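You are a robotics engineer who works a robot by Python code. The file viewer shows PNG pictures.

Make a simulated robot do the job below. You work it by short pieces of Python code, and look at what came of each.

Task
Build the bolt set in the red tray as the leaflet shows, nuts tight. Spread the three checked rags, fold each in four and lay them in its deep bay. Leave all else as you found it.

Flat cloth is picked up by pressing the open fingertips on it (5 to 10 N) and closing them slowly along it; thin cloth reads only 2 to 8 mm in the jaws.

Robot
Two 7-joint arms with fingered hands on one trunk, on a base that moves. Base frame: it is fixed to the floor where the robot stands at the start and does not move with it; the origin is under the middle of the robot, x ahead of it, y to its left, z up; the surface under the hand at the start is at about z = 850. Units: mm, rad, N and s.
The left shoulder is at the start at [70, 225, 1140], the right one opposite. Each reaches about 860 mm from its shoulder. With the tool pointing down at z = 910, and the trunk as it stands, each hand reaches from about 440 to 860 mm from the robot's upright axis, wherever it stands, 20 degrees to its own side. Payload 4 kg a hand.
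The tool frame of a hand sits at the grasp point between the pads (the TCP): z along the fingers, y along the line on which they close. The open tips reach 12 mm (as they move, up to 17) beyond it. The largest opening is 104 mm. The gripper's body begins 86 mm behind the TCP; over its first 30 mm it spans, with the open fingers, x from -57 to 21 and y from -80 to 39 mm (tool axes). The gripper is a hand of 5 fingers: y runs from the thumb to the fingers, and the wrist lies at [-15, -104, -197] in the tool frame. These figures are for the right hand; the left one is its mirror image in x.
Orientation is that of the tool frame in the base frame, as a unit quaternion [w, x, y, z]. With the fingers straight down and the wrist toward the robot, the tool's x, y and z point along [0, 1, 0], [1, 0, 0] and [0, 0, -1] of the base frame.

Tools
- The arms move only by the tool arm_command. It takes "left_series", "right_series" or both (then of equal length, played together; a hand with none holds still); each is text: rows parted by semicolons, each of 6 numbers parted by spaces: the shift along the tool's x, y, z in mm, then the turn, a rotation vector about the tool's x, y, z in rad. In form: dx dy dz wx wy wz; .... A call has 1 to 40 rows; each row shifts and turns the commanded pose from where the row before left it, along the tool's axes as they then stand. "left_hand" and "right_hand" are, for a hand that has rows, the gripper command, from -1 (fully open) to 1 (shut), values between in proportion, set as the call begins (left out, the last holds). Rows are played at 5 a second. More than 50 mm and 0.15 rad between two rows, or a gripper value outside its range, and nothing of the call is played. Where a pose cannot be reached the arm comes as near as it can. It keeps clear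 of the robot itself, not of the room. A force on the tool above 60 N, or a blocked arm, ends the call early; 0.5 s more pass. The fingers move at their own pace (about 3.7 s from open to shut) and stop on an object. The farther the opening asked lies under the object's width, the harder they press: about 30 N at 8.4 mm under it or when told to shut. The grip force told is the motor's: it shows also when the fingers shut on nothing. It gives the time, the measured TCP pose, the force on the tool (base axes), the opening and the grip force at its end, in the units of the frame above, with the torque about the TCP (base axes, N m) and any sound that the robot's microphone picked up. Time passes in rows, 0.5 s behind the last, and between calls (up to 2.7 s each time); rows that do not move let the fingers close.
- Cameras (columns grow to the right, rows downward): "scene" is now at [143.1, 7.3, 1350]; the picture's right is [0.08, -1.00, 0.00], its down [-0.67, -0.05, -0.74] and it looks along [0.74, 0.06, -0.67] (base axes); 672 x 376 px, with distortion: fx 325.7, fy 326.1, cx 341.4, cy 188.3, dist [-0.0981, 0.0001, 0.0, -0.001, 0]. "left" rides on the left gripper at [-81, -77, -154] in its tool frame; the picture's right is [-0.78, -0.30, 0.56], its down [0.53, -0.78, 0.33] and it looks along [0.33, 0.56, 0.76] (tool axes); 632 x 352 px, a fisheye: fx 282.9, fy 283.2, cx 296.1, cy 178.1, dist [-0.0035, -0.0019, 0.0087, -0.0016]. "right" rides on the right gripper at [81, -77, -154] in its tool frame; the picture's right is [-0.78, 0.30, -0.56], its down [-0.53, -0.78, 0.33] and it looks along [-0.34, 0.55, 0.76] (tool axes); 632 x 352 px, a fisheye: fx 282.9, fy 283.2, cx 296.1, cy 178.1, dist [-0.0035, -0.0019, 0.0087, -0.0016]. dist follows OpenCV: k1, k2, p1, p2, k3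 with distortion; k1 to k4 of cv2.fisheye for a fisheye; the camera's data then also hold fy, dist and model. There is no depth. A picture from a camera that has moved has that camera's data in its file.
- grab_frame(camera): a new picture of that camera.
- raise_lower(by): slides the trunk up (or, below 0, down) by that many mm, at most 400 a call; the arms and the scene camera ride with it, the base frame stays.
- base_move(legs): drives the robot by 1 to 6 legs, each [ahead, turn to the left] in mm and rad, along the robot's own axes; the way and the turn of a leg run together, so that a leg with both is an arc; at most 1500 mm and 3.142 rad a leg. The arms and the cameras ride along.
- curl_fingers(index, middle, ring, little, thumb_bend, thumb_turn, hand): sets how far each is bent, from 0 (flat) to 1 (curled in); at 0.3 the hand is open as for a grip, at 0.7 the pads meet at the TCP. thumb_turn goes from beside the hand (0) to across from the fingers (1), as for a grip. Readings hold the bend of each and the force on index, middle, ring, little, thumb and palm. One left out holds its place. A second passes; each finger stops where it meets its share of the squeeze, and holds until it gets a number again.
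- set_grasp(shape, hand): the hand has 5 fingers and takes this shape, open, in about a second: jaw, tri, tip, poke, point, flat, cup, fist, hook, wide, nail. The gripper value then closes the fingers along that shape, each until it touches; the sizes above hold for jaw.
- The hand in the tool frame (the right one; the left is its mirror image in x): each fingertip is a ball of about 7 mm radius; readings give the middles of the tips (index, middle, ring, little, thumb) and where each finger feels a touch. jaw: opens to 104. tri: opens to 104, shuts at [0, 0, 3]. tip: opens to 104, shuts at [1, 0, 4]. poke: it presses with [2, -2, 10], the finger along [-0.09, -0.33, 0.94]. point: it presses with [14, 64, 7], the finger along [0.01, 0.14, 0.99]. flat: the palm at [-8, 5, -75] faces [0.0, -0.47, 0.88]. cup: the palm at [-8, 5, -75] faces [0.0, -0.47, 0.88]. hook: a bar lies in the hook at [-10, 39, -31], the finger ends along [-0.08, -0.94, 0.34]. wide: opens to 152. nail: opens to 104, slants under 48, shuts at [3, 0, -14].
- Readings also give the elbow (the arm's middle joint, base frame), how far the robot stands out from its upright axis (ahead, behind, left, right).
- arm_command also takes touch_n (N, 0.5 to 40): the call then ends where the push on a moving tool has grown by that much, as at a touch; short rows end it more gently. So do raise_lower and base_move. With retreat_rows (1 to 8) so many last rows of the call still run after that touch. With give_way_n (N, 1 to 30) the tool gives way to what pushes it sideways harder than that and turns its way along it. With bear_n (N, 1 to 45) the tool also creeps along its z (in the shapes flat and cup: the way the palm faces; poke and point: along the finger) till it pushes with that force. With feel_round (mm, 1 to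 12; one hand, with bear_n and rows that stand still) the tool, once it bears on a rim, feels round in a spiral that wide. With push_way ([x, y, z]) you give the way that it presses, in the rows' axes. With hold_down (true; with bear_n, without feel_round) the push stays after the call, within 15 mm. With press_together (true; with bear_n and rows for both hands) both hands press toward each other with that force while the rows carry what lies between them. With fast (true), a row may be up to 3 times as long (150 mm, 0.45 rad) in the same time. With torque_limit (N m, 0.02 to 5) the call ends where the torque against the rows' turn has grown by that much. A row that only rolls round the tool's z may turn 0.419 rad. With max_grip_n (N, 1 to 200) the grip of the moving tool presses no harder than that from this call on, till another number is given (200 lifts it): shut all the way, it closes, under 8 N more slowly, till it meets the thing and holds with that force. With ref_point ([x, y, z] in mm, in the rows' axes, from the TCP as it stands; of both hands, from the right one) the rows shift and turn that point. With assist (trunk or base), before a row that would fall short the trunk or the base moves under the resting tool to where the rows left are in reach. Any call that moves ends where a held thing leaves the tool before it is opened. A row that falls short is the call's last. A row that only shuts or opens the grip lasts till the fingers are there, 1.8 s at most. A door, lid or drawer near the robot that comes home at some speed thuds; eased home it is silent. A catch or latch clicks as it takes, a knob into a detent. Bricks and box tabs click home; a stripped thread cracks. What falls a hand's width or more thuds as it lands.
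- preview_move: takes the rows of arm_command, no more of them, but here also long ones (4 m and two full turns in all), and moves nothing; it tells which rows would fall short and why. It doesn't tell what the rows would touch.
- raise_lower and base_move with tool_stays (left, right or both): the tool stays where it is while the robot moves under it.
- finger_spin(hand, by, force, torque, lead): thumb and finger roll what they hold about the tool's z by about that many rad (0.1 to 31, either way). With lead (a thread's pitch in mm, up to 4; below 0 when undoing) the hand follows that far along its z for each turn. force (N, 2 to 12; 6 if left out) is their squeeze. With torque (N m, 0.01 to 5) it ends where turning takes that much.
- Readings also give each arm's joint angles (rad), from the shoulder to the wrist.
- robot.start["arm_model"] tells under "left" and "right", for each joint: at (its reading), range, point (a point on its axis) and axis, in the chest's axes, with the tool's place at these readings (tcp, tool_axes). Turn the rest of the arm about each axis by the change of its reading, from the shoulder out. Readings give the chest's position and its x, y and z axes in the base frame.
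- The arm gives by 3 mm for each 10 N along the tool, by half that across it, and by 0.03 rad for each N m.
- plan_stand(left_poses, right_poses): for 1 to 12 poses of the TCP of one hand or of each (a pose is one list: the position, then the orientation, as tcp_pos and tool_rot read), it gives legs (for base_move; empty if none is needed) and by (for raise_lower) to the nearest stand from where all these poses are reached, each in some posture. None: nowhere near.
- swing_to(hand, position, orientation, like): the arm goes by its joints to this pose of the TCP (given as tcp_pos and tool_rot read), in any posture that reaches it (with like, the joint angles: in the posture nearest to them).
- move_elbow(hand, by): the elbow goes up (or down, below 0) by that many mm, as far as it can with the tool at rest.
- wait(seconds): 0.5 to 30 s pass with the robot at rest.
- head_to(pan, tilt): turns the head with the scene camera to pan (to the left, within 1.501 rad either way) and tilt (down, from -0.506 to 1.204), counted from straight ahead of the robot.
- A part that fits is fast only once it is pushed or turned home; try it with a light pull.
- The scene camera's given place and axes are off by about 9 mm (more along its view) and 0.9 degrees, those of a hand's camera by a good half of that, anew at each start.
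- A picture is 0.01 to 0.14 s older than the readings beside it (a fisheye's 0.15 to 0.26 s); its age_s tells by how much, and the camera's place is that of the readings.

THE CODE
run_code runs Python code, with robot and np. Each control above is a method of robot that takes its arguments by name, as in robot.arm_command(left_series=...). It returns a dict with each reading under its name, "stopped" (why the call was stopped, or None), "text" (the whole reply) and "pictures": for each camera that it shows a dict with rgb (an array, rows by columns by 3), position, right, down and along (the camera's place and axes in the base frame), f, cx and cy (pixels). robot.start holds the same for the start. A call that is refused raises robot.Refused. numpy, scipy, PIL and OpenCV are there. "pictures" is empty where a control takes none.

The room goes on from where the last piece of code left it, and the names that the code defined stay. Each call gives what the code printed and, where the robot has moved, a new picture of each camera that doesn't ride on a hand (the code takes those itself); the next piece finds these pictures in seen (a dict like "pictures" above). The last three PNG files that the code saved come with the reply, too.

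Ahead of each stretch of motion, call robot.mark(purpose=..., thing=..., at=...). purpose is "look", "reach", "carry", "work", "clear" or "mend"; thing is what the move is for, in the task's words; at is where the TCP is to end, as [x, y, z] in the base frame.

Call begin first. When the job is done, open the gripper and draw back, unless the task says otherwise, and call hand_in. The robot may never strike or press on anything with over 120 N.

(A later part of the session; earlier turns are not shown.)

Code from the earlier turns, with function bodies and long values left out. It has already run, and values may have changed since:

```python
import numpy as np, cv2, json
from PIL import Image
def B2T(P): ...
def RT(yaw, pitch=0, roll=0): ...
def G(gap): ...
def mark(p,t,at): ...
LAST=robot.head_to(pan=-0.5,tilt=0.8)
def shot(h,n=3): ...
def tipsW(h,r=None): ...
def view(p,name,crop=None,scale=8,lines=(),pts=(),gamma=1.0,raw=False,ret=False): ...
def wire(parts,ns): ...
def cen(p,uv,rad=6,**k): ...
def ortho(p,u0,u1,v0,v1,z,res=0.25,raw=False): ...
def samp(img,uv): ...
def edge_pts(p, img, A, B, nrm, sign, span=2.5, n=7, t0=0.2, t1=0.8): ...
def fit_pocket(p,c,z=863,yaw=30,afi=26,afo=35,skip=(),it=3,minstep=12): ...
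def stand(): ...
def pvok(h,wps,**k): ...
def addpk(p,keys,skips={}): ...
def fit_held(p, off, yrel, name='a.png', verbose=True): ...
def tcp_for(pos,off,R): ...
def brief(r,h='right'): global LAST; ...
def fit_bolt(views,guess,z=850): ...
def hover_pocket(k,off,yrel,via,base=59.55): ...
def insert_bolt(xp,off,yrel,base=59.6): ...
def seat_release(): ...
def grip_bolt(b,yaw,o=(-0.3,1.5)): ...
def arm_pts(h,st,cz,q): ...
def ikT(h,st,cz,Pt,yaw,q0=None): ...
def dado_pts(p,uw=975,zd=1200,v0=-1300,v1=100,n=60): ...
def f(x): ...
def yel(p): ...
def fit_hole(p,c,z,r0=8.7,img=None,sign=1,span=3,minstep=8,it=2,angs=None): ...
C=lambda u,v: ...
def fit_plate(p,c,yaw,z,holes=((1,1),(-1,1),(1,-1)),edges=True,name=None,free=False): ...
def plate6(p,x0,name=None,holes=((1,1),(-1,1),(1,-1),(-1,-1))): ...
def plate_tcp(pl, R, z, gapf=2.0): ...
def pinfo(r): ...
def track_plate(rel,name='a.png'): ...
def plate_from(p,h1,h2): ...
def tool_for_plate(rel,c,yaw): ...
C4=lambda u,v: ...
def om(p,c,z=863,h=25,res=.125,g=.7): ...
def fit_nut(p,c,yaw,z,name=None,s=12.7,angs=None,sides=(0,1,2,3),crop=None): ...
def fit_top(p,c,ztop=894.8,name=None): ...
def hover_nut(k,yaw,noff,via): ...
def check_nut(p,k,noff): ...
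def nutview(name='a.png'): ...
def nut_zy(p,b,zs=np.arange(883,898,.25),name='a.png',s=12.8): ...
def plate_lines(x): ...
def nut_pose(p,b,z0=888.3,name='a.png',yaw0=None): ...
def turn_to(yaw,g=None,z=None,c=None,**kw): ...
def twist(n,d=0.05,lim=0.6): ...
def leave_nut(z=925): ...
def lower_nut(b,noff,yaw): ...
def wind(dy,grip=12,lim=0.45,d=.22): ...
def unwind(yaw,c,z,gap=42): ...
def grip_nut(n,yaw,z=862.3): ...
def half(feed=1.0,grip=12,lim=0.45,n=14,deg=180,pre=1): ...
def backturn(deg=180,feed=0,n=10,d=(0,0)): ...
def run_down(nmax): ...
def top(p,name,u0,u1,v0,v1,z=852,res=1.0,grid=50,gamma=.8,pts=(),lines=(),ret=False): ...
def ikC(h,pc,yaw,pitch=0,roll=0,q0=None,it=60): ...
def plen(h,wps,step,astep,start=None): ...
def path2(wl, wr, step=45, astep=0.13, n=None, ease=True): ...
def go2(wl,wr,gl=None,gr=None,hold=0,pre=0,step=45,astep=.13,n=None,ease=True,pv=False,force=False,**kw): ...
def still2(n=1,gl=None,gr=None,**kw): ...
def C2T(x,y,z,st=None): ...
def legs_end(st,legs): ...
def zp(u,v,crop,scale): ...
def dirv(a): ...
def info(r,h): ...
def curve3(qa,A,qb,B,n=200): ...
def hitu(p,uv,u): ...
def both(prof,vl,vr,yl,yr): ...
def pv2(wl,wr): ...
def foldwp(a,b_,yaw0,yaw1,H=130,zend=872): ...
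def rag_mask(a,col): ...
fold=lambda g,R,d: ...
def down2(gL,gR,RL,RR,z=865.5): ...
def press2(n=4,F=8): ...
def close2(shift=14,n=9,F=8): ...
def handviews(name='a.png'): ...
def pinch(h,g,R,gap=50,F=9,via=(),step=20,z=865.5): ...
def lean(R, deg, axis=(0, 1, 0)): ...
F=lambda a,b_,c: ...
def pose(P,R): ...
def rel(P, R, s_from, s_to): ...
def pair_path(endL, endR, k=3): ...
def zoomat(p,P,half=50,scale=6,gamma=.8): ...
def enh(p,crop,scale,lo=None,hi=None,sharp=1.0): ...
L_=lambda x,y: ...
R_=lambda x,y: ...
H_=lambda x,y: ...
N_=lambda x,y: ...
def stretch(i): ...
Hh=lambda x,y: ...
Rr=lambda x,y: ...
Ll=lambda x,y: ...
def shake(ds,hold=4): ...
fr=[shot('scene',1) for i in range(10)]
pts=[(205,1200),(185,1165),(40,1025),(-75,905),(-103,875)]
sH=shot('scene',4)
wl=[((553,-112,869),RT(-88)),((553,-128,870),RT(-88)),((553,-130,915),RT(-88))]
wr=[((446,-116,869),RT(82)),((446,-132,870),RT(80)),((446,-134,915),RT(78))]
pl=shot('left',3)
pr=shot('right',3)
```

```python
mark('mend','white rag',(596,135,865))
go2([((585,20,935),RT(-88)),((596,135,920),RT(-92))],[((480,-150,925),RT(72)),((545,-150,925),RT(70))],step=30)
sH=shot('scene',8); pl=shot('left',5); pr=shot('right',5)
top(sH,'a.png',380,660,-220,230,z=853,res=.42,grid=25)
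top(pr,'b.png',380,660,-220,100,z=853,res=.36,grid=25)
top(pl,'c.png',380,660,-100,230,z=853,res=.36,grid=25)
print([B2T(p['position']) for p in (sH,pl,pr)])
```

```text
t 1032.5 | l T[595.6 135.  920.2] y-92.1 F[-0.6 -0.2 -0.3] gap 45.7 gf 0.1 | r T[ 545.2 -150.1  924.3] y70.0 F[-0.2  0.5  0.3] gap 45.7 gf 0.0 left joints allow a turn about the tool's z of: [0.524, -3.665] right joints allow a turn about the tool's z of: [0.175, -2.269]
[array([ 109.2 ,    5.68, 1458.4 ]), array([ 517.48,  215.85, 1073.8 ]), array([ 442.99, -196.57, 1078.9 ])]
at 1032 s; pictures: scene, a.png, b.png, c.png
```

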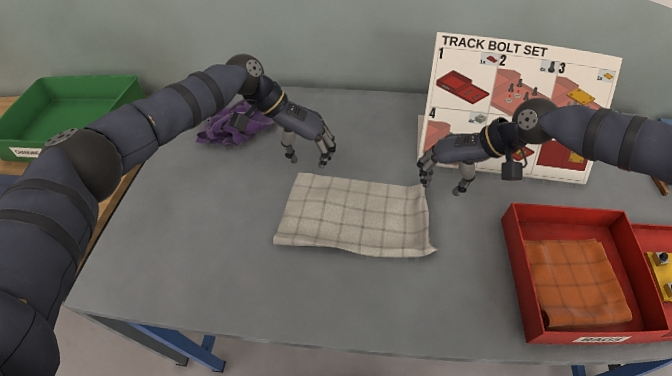

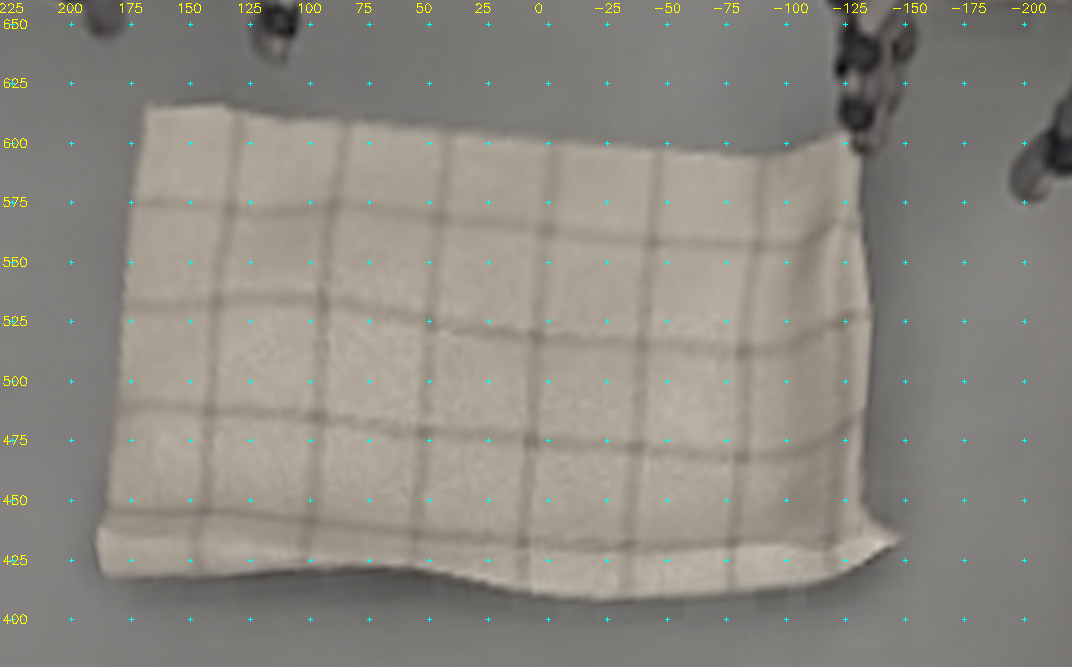

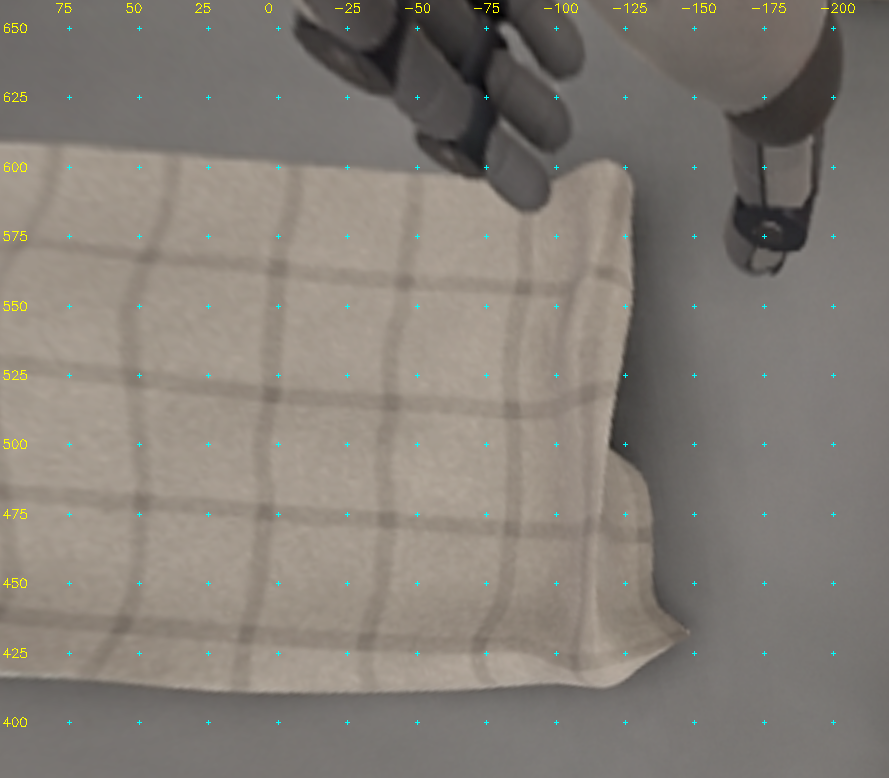

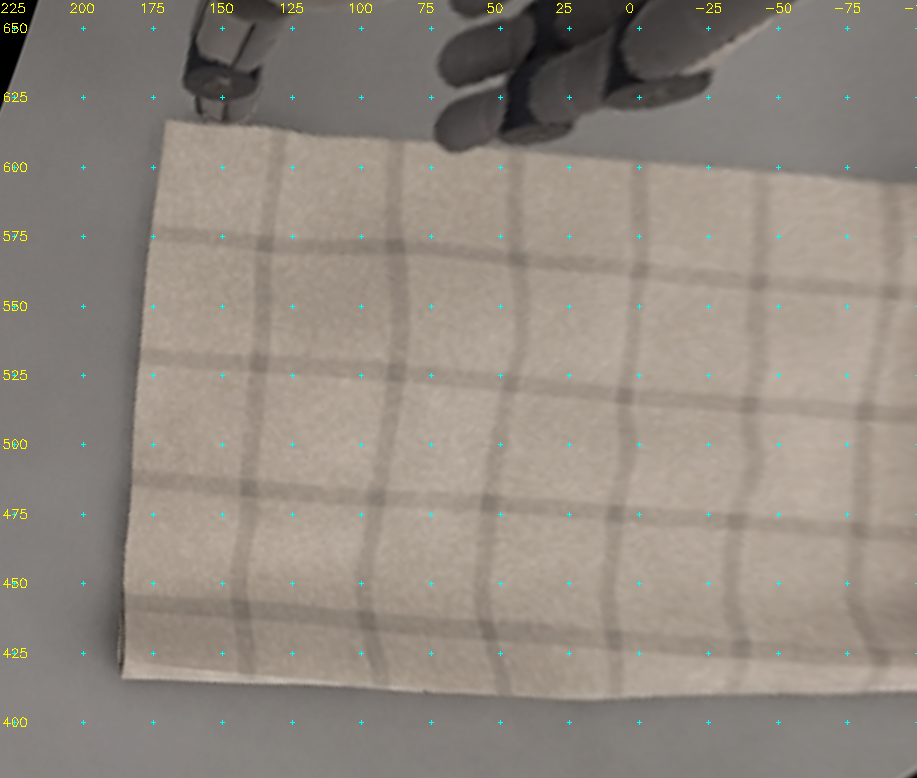

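```python
gL=(581,133); RL=RT(52,.8); gR=(583,-111); RR=RT(80,.7)
wl=[((590,135,915),RT(-20)),((gL[0],gL[1],893),RL)]; wr=[((570,-130,912),RT(76)),((gR[0],gR[1],893),RR)]
print(pv2(wl+[((gL[0],gL[1],858),RL)],wr+[((gR[0],gR[1],858),RR)]))
go2(wl,wr,gl=G(45),gr=G(40),step=25,astep=.145)
down2(gL,gR,RL,RR)
press2(5,9)
pl,pr=handviews('a.png')
for h in ('left','right'): print([B2T(t).round(1) for t in tipsW(h)[[0,1,4]]])
```

```text
every row is in reach
t 1036.8 | l T[581.3 132.8 893.1] y52.2 F[-0.8  1.2  0.8] gap 44.4 gf 0.1 | r T[ 582.8 -111.1  892.9] y79.9 F[1.6 2.  0.3] gap 39.8 gf 0.0 left joints allow a turn about the tool's z of: [1.745, -1.222] right joints allow a turn about the tool's z of: [0.349, -0.873]
t 1037.7 | l T[581.2 132.5 865.6] y52.2 F[-1.4  0.8  0.4] gap 44.4 gf 0.2 | r T[ 583.2 -111.4  865.8] y79.8 F[1.1 2.  2.5] gap 39.8 gf 0.0 left joints allow a turn about the tool's z of: [1.571, -1.222] right joints allow a turn about the tool's z of: [0.349, -0.698]
t 1039.2 | l T[581.5 132.6 861.9] y52.2 F[-1.   1.   8.9] gap 45.1 gf 0.0 | r T[ 583.4 -111.   862.8] y79.8 F[1.1 2.2 7.7] gap 40.5 gf 0.1 left joints allow a turn about the tool's z of: [1.571, -1.222] right joints allow a turn about the tool's z of: [0.349, -0.698]
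[array([603.5, 151.7, 857.9]), array([590.6, 162.3, 858.2]), array([562.7, 108.5, 858. ])]
[array([582.4, -83.9, 858.9]), array([598.9, -85.3, 859.4]), array([ 579.1, -138.3,  859.2])]
at 1039 s; pictures: scene, a.png
```

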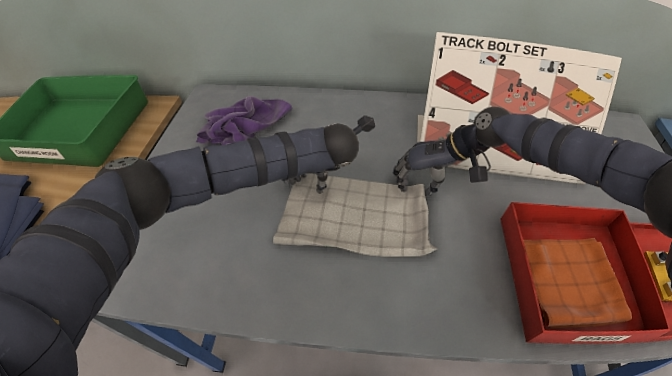

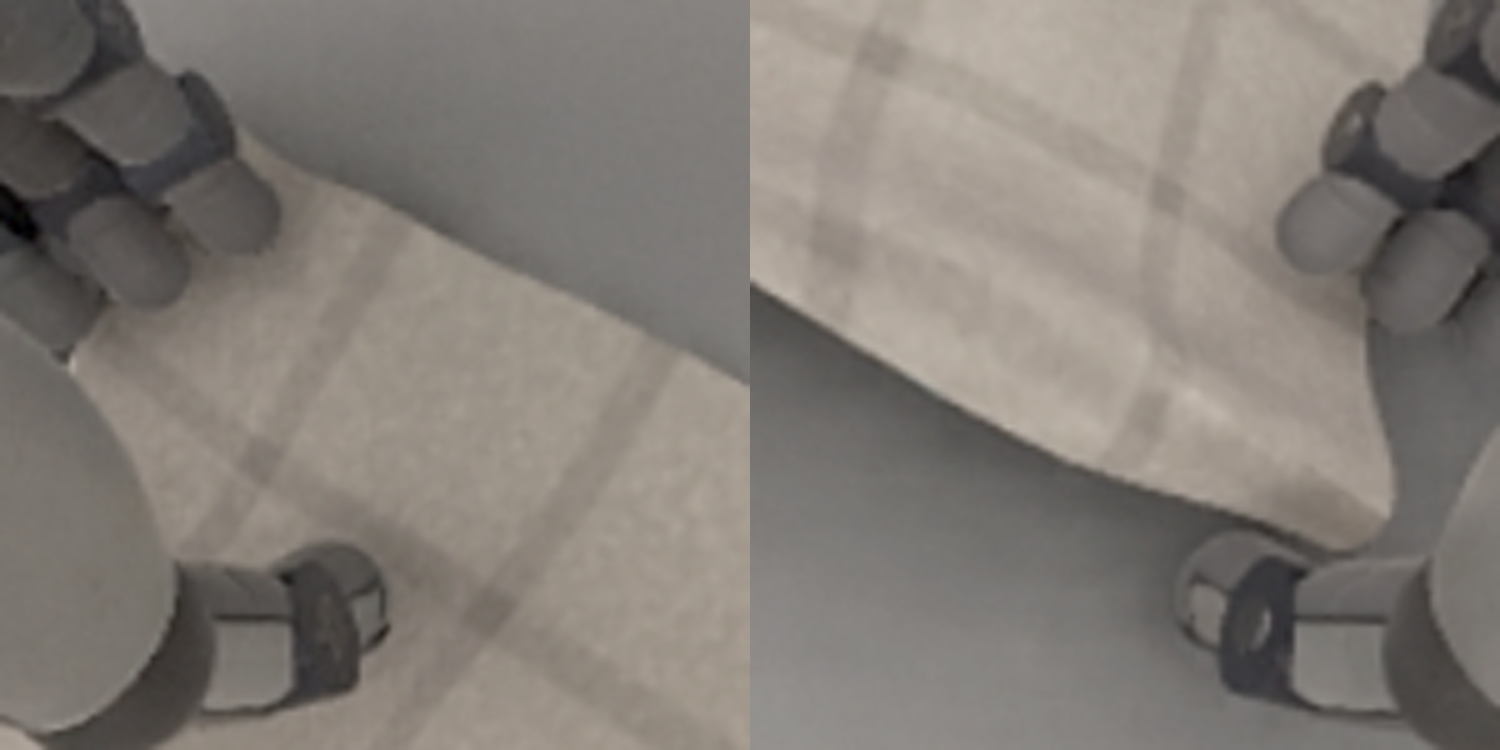

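```python
r=still2(8,gl=1,gr=1,bear_n=9,max_grip_n=7); info(r,'left'); info(r,'right')
pl,pr=handviews('a.png')
sH=shot('scene',3); top(sH,'b.png',380,660,-220,230,z=853,res=.5,grid=50)
```

```text
t 1043.2 | l T[580.9 130.7 861.5] y52.1 F[ 0.  -1.3  9.1] gap 0.2 gf 7.0 | r T[ 583.2 -108.5  863.1] y79.9 F[0.2 3.7 9. ] gap 0.7 gf 7.0 left joints allow a turn about the tool's z of: [1.571, -1.047] right joints allow a turn about the tool's z of: [0.349, -0.698]
   left [[-5.2, -1.1, 3.0], [10.4, 1.0, 3.2], [-0.8, -14.9, 2.7]] [0.1, 0.0, 0.0, 0.0, 0.0, 0.0] [-0.23, -1.73, 8.73]
   right [[6.0, 13.2, 3.3], [-11.5, 6.9, 4.3], [1.0, -5.6, 3.1]] [0.0, 0.1, 0.1, 0.0, 0.1, 0.0] [0.11, 3.87, 8.51]
at 1043 s; pictures: scene, a.png, b.png
```

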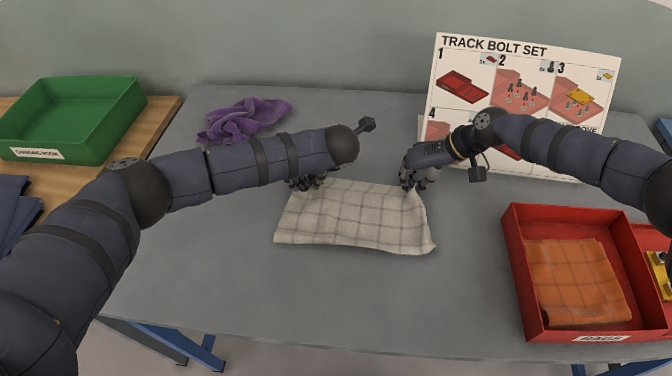

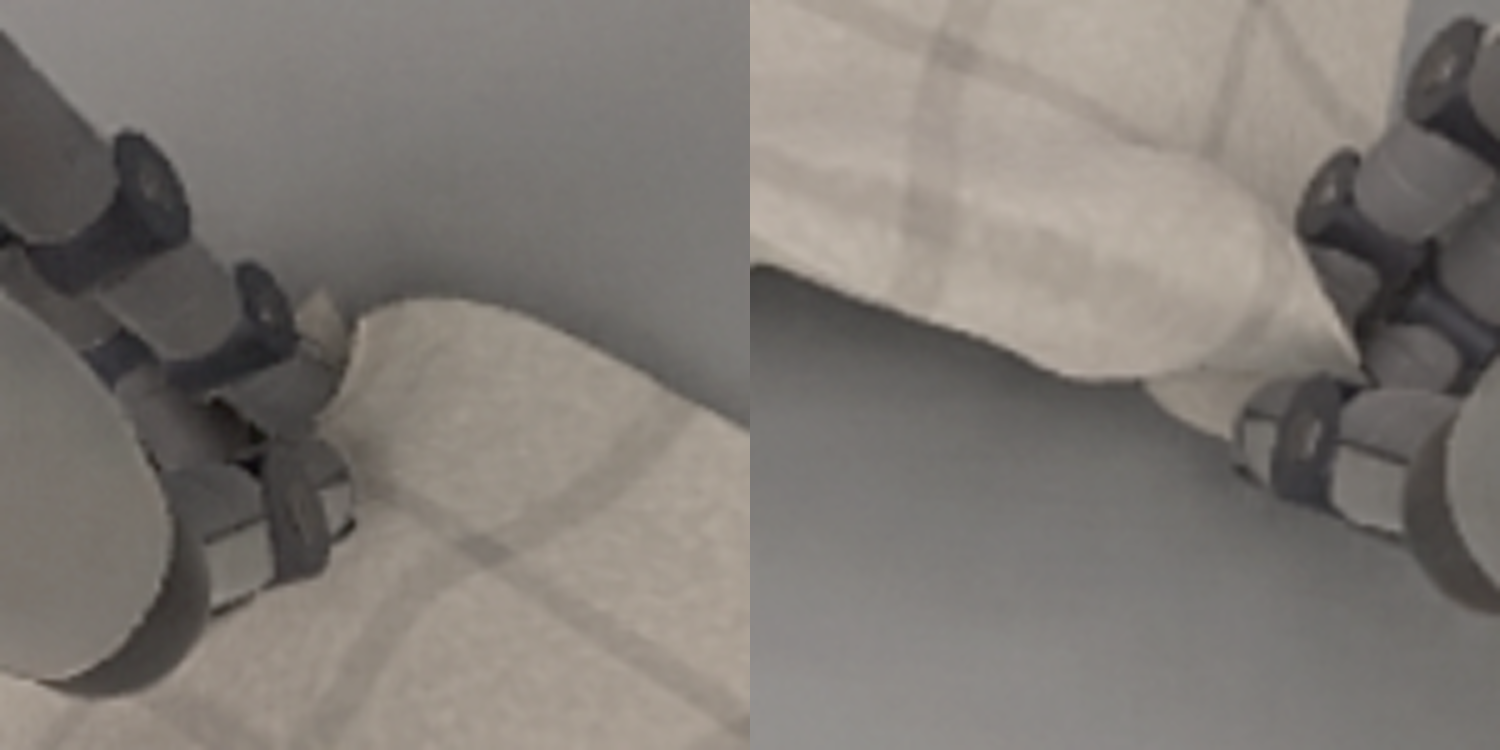

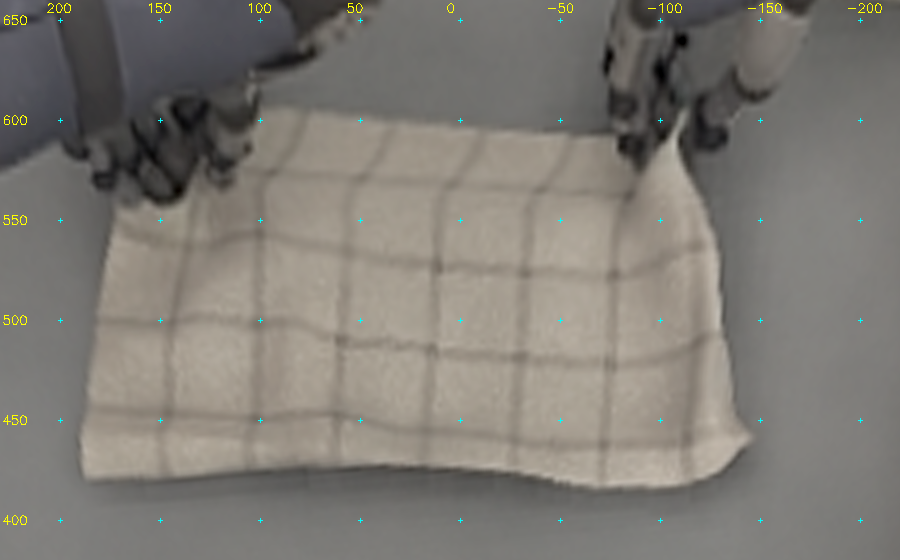

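```python
go2([((581,131,905),RT(50))],[((585,-108,905),RT(80))],gl=1,gr=1,pre=2,max_grip_n=20,step=14)
info(LAST,'left'); info(LAST,'right')
pl,pr=handviews('a.png')
sH=shot('scene',3); view(sH,'b.png',(250,130,470,280),5)
```

```text
t 1045.1 | l T[581.8 132.6 899.5] y49.9 F[ 0.2 -2.2  0.2] gap 0.0 gf 20.0 | r T[ 585.2 -109.8  899.1] y79.9 F[-1.3  2.9 -0.7] gap 0.0 gf 19.9 left joints allow a turn about the tool's z of: [3.142, -1.396] right joints allow a turn about the tool's z of: [0.349, -0.873]
   left [[-6.3, 0.6, 3.7], [11.1, -3.5, 2.0], [-2.2, -11.3, 3.8]] [0.1, 0.1, 0.1, 0.1, 0.0, 0.0] None
   right [[6.5, 13.4, 2.5], [-11.9, 8.4, 5.2], [0.9, -3.4, 3.3]] [0.0, 0.1, 0.0, 0.0, 0.1, 0.0] None
at 1046 s; pictures: scene, a.png, b.png
```

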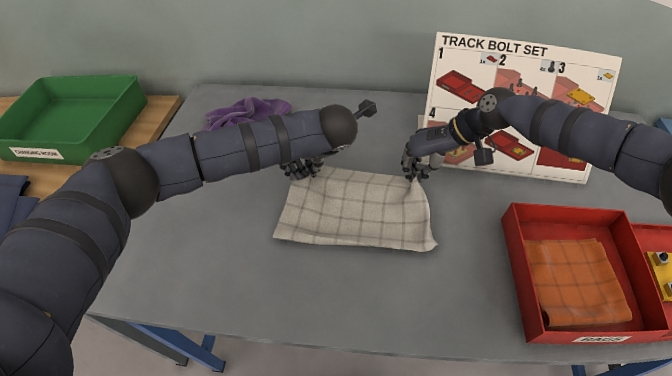

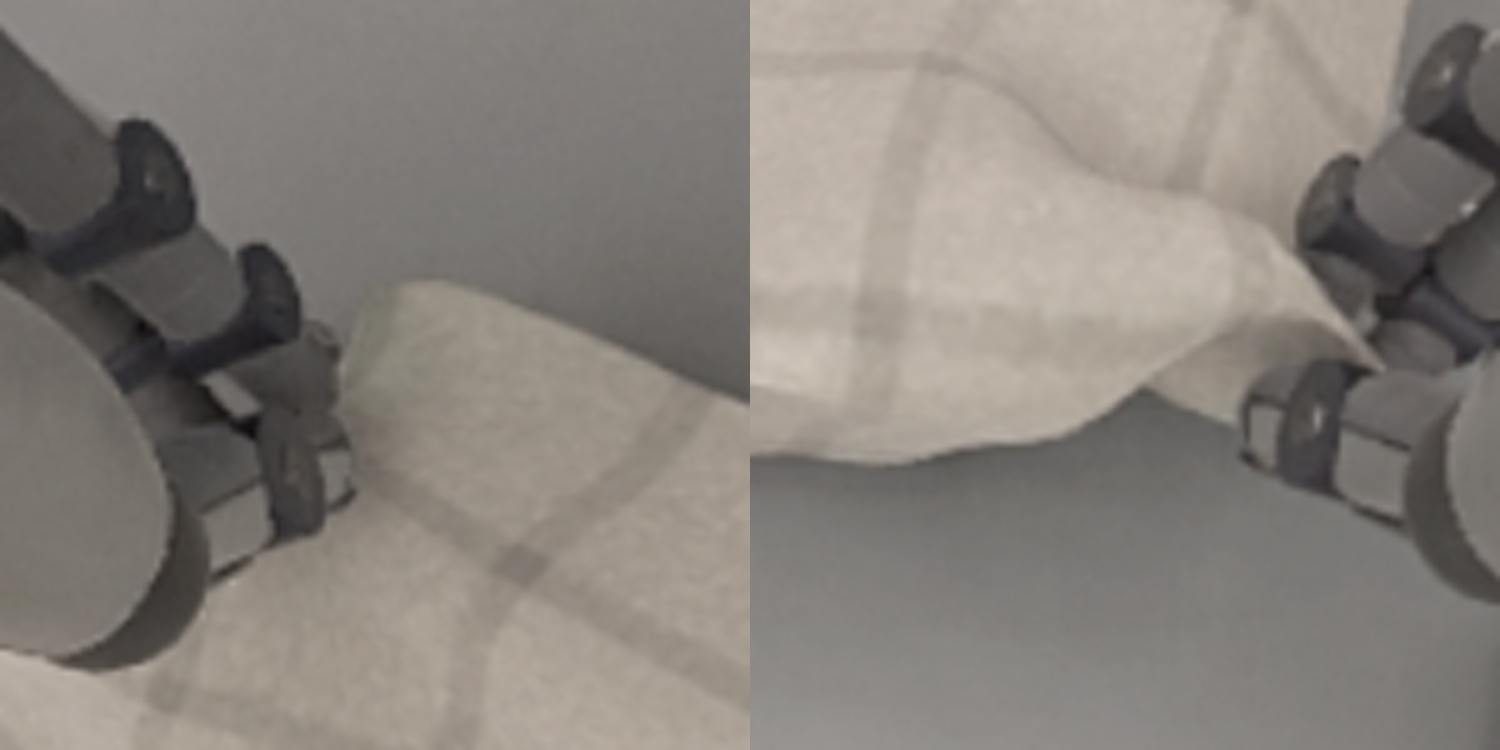

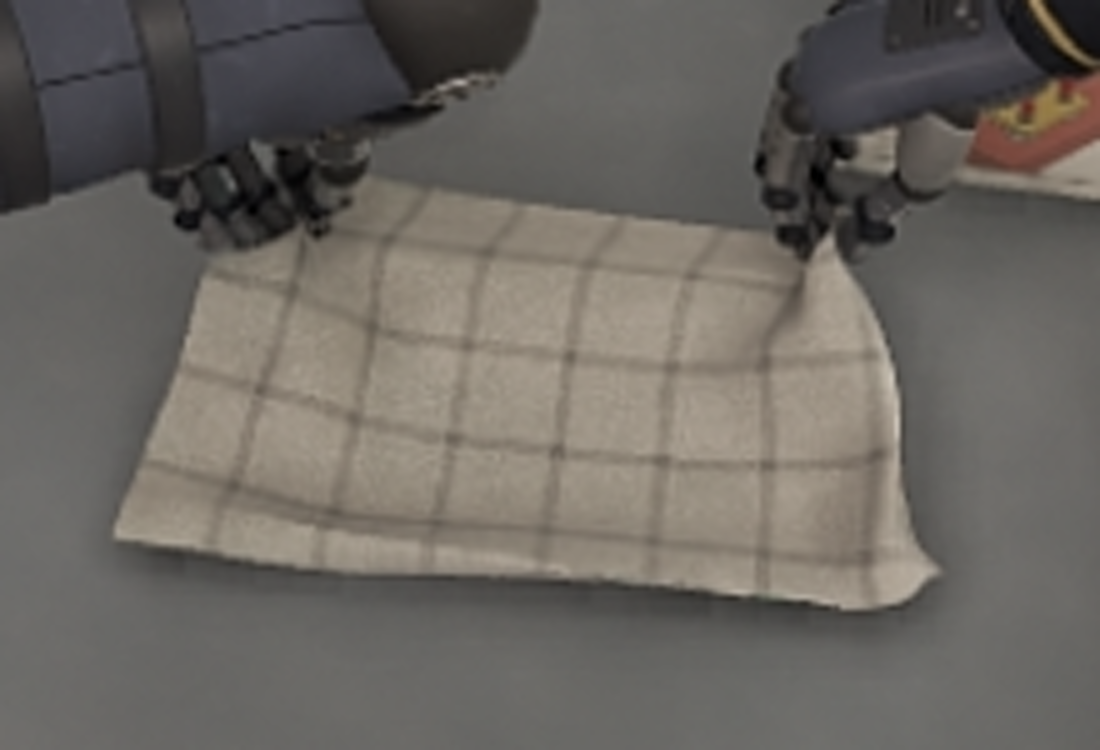

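```python
mark('mend','white rag',(510,185,1222))
wl=[((565,137,1000),RT(45)),((535,160,1120),RT(38)),((510,185,1222),RT(30))]
wr=[((568,-101,1006),RT(76)),((537,-77,1135),RT(70)),((512,-51,1243),RT(62))]
go2(wl,wr,step=28,hold=3)
sH=shot('scene',2); view(sH,'a.png',(140,20,480,290),3.7)
pl=shot('left',2); pr=shot('right',2)
Image.fromarray(np.vstack([view(pl,None,None,1.5,gamma=.8,ret=True),view(pr,None,None,1.5,gamma=.8,ret=True)])).save('b.png')
```

```text
t 1049.0 | l T[ 511.3  184.  1222.2] y30.1 F[-0.3  0.5  0.6] gap 0.0 gf 19.9 | r T[ 511.5  -50.5 1241.9] y62.3 F[ 0.4  1.9 -1. ] gap 0.0 gf 19.5 left joints allow a turn about the tool's z of: [3.316, -1.92] right joints allow a turn about the tool's z of: [3.142, -1.571]
at 1050 s; pictures: scene, a.png, b.png
```

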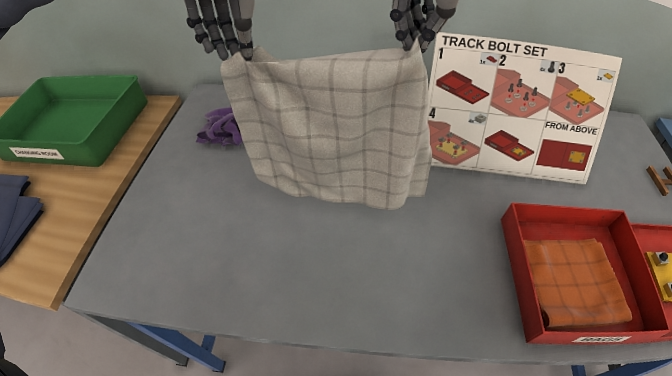

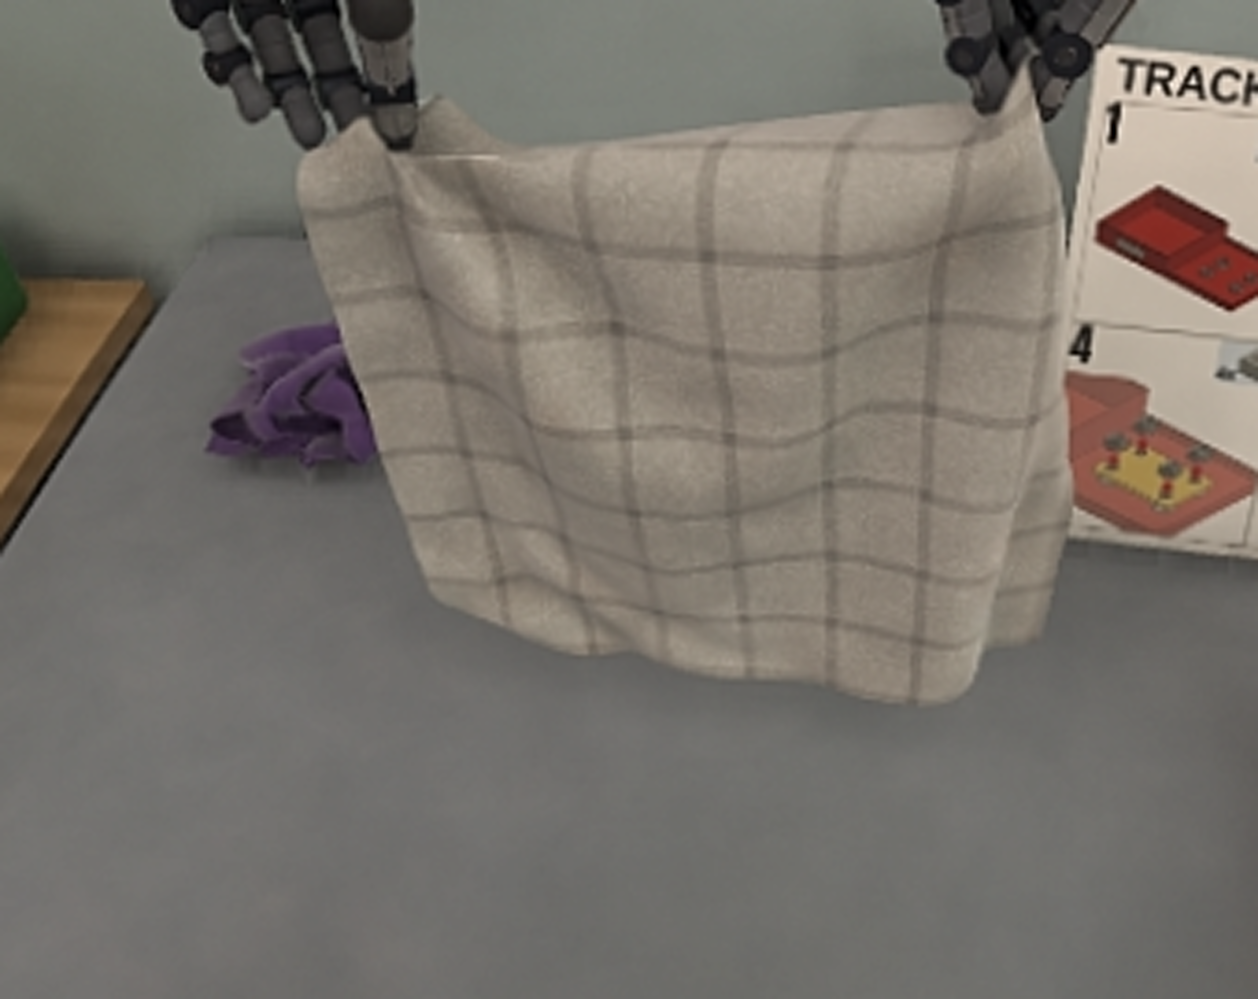

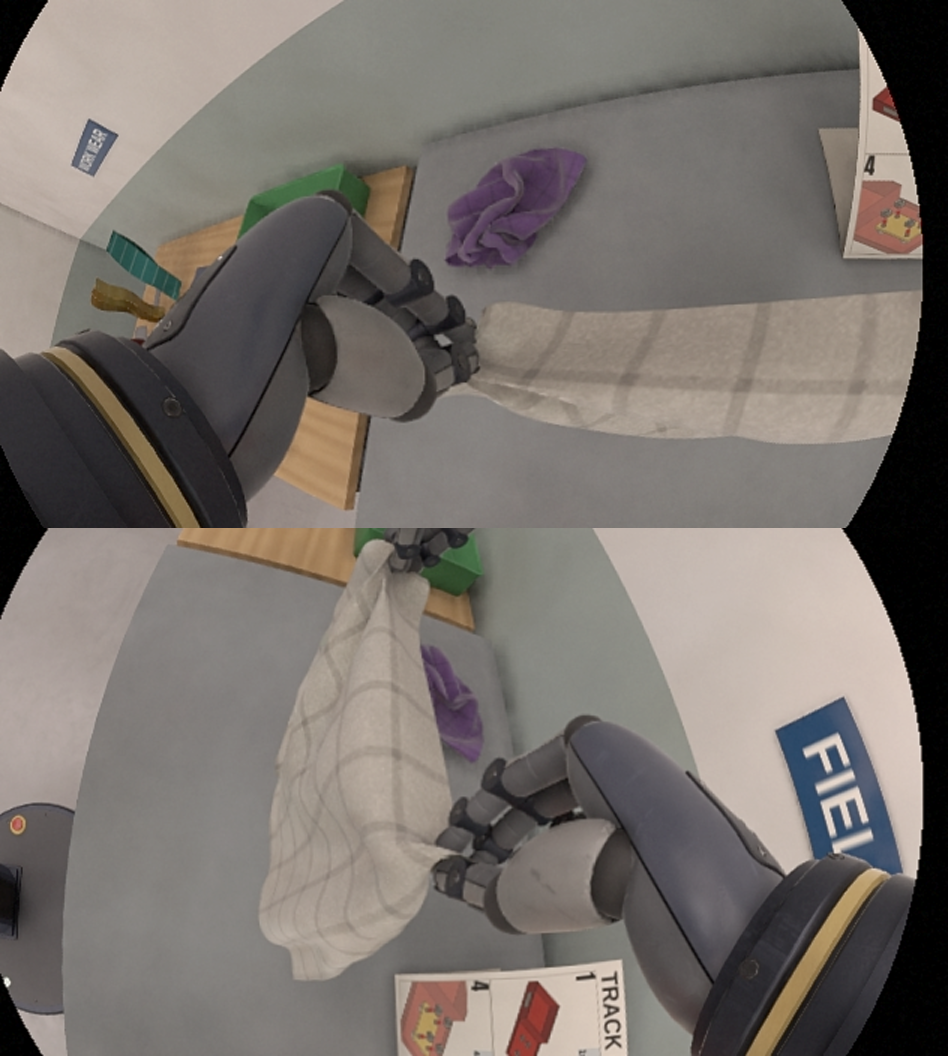

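```python
mark('work','white rag',(412,185,975))
prof=[(655,1205),(648,1168),(530,1070),(412,975)]
wl=[((u,185,z),RT(32)) for u,z in prof]; wr=[((u-2,-48,z+42),RT(62)) for u,z in prof]
go2(wl[:1],wr[:1],step=25,hold=2)
go2(wl[1:],wr[1:],step=26)
sH=shot('scene',4); view(sH,'a.png',(180,90,480,300),4)
pl=shot('left',3); pr=shot('right',3)
Image.fromarray(np.vstack([view(pl,None,None,1.5,gamma=.8,ret=True),view(pr,None,None,1.5,gamma=.8,ret=True)])).save('b.png')
```

```text
t 1051.7 | l T[ 655.   184.3 1205.4] y31.7 F[-0.6  0.1  0.1] gap 0.0 gf 20.1 | r T[ 652.8  -47.6 1247.8] y62.0 F[ 0.7  1.1 -0.6] gap 0.0 gf 19.8 left joints allow a turn about the tool's z of: [2.094, -1.047] right joints allow a turn about the tool's z of: [2.094, -0.349]
t 1055.2 | l T[412.  183.4 974.6] y32.3 F[0.4 0.  0.5] gap 0.0 gf 20.1 | r T[ 408.7  -48.4 1016.9] y62.0 F[1.9 2.6 1.4] gap 0.0 gf 20.0 left joints allow a turn about the tool's z of: [1.571, -1.047] right joints allow a turn about the tool's z of: [2.443, 0.0]
at 1055 s; pictures: scene, a.png, b.png
```

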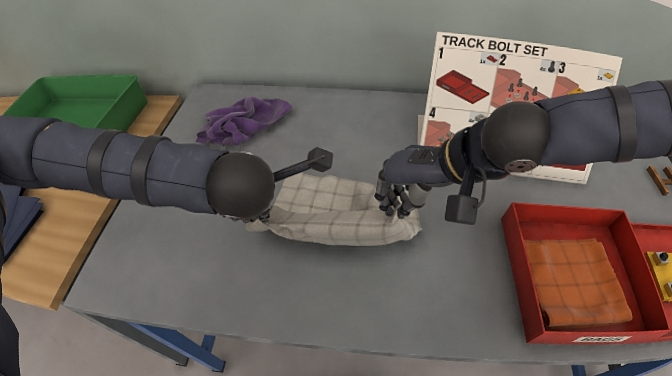

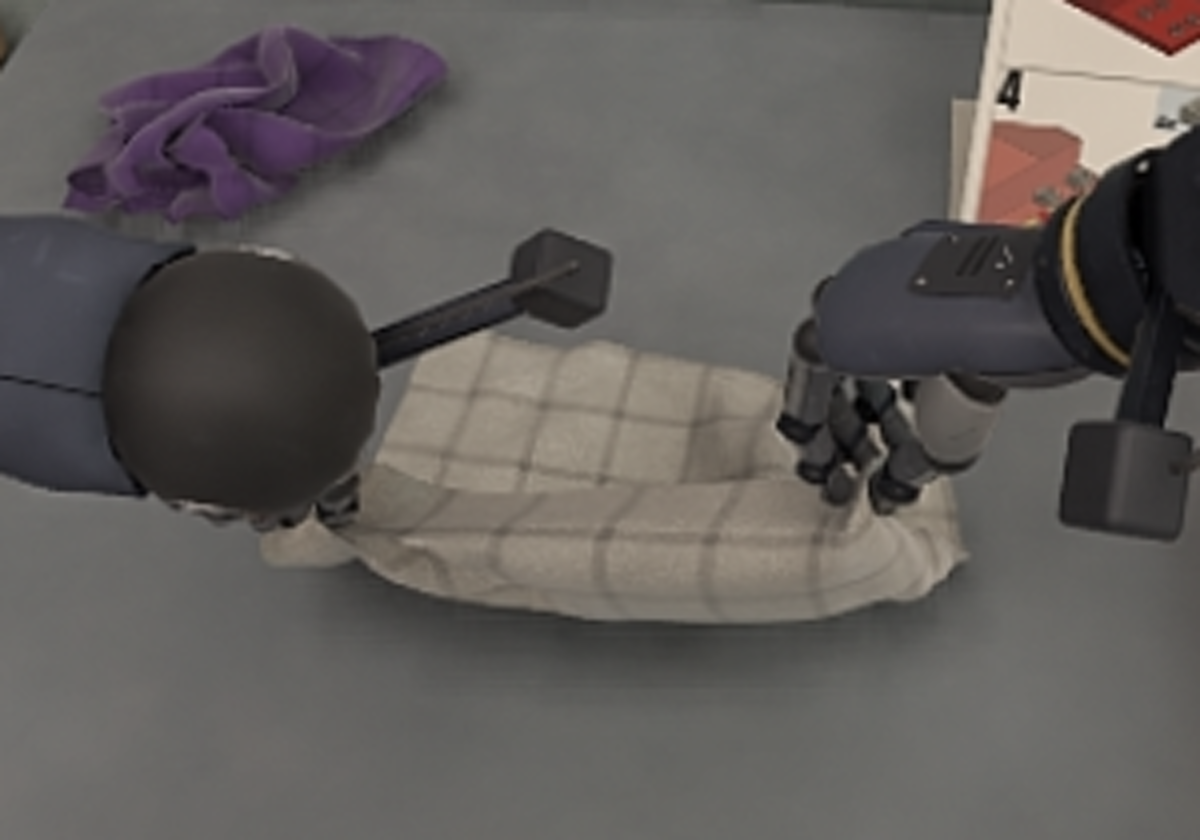

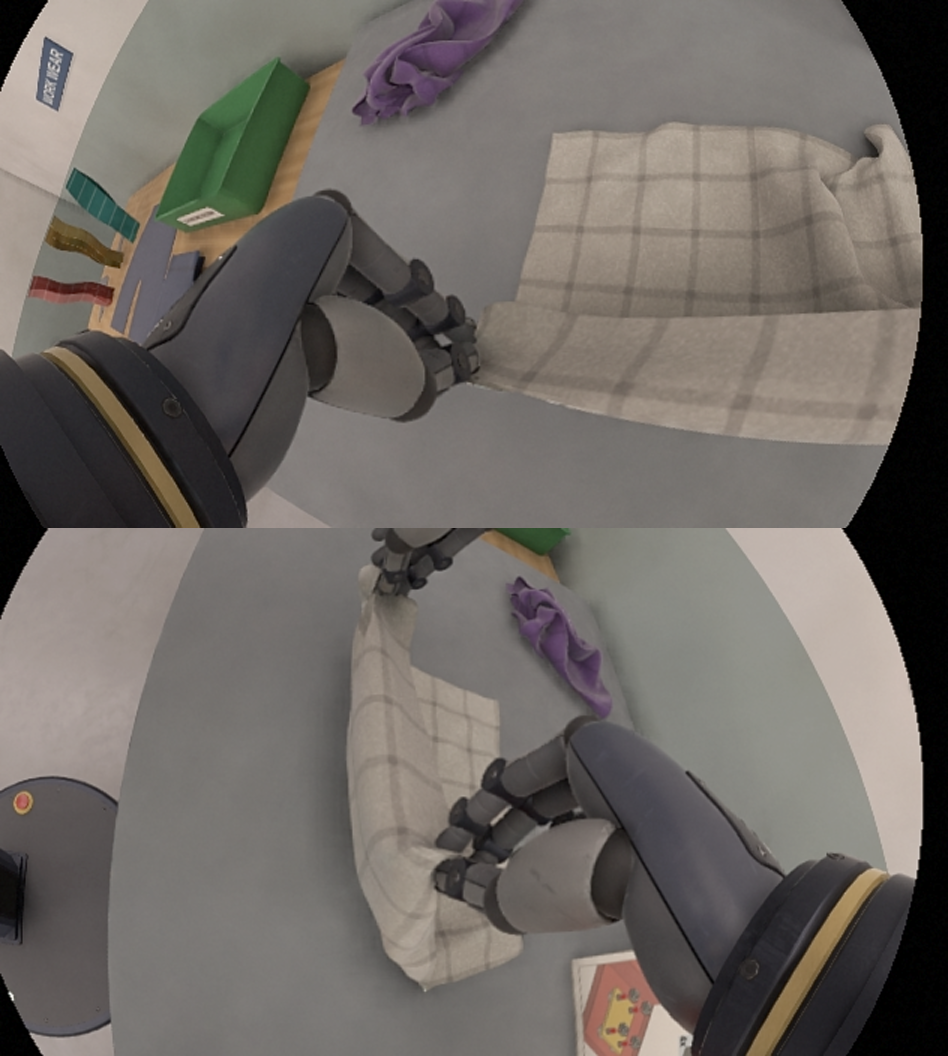

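```python
sH=shot('scene',6); pl=shot('left',6); pr=shot('right',6)
top(pl,'a.png',420,680,-170,260,z=852,res=.4,grid=25)
top(sH,'b.png',420,680,-170,260,z=852,res=.4,grid=25)
top(pr,'c.png',420,680,-170,260,z=852,res=.4,grid=25)
print([B2T(p['position']) for p in (sH,pl,pr)])
```

```text
[array([ 109.37,    6.04, 1457.6 ]), array([ 390.68,   75.37, 1128.7 ]), array([ 301.12,  -78.3 , 1171.2 ])]
at 1055 s; pictures: a.png, b.png, c.png
```

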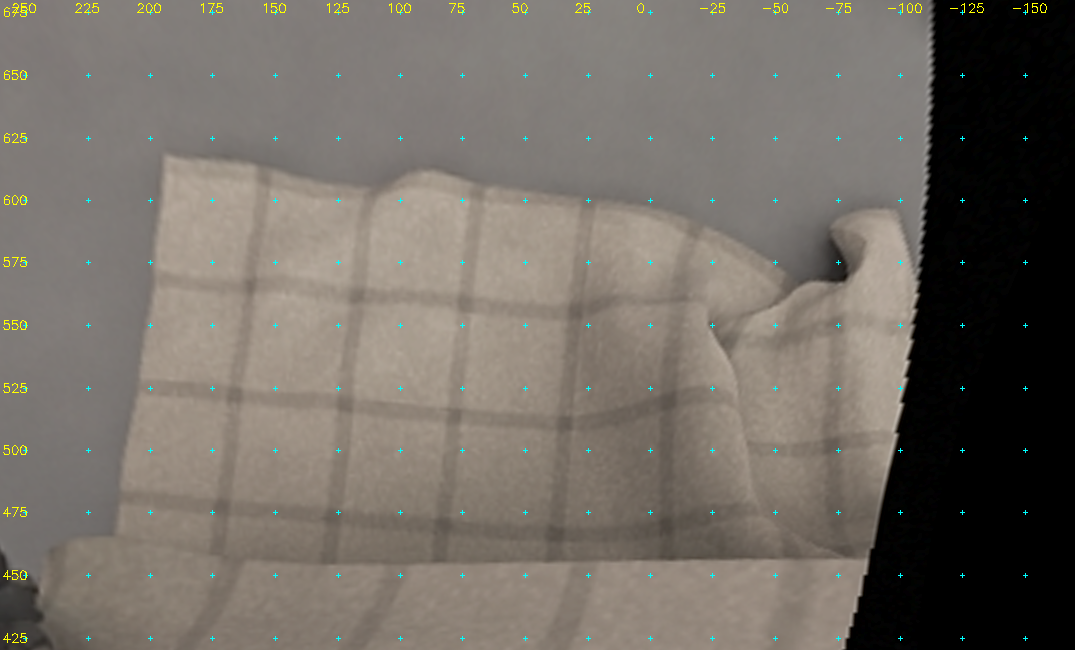

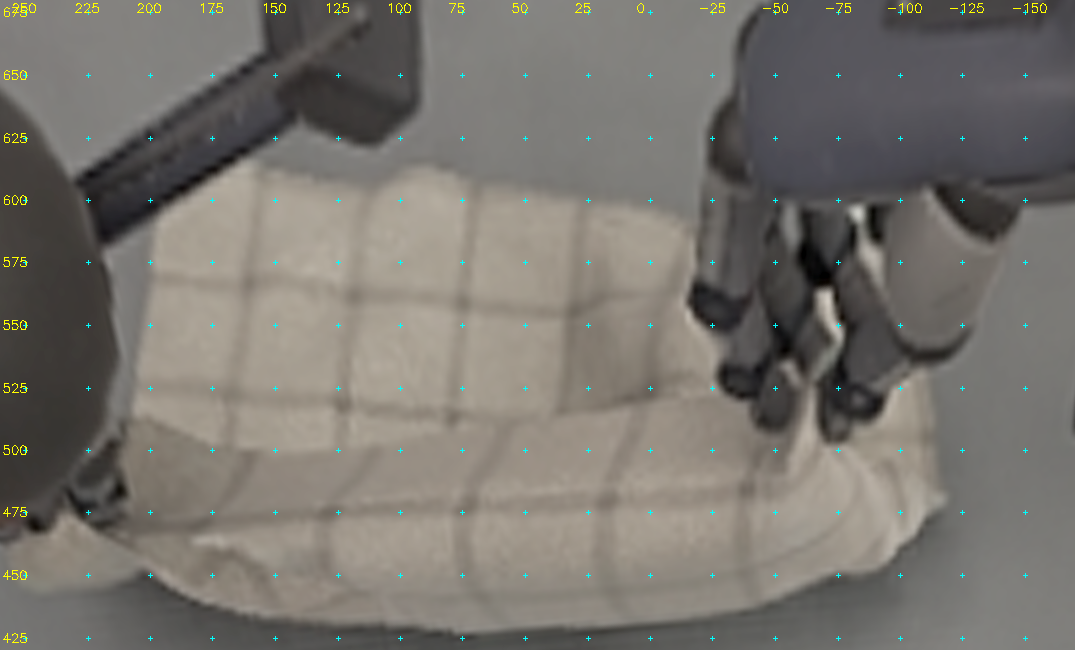

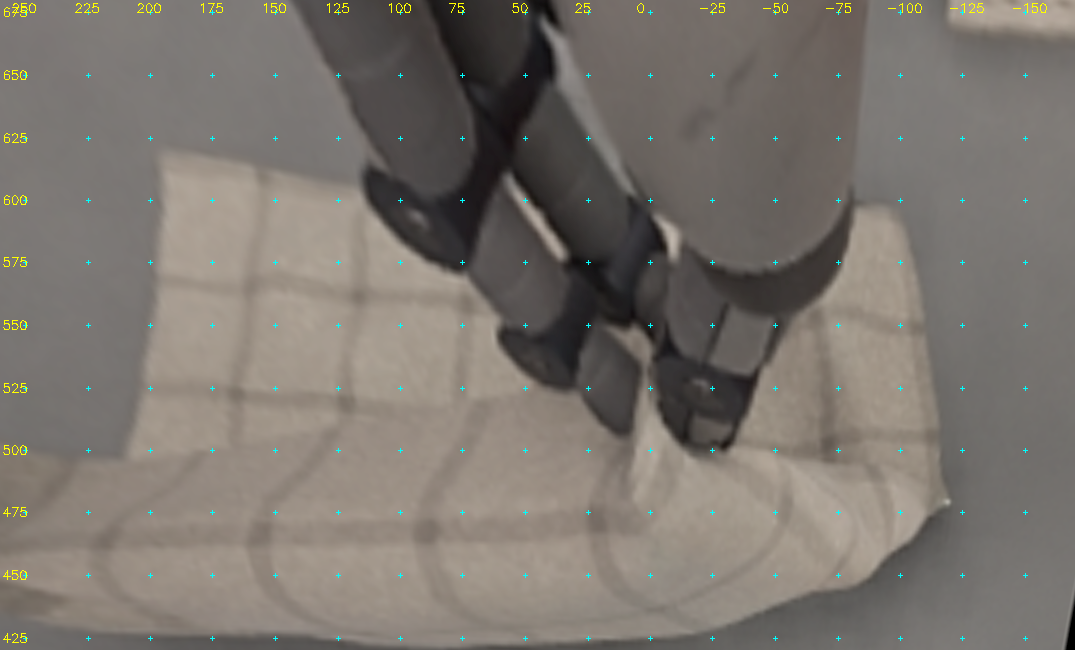

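```python
mark('work','white rag',(556,146,900))
L=[(390,182,953),(440,172,968),(500,160,950),(542,150,915),(554,147,900)]
Rr_=[(368,-48,978),(420,-56,1005),(490,-66,992),(548,-72,938),(566,-74,905)]
wl=[(p,RT(y)) for p,y in zip(L,(32,34,38,42,44))]; wr=[(p,RT(y)) for p,y in zip(Rr_,(60,62,66,68,70))]
go2(wl[:1],wr[:1],step=18)
go2(wl[1:],wr[1:],step=22)
sH=shot('scene',4); pl=shot('left',4); pr=shot('right',4)
top(sH,'a.png',380,680,-170,260,z=854,res=.42,grid=25)
Image.fromarray(np.vstack([view(pl,None,None,1.5,gamma=.8,ret=True),view(pr,None,None,1.5,gamma=.8,ret=True)])).save('b.png')
```

```text
t 1056.9 | l T[390.  182.3 953.6] y31.9 F[-0.2  0.6  1.3] gap 0.0 gf 19.9 | r T[368.6 -48.5 978. ] y60.2 F[1.2 2.1 0.6] gap 0.0 gf 20.6 left joints allow a turn about the tool's z of: [1.571, -0.873] right joints allow a turn about the tool's z of: [2.094, -0.175]
t 1060.0 | l T[554.4 146.  899.4] y44.0 F[-0.8  1.   0.6] gap 0.0 gf 20.2 | r T[566.7 -74.4 905.5] y69.9 F[0.3 1.2 1.1] gap 0.0 gf 20.3 left joints allow a turn about the tool's z of: [1.396, -1.571] right joints allow a turn about the tool's z of: [0.175, -1.222]
at 1060 s; pictures: scene, a.png, b.png
```

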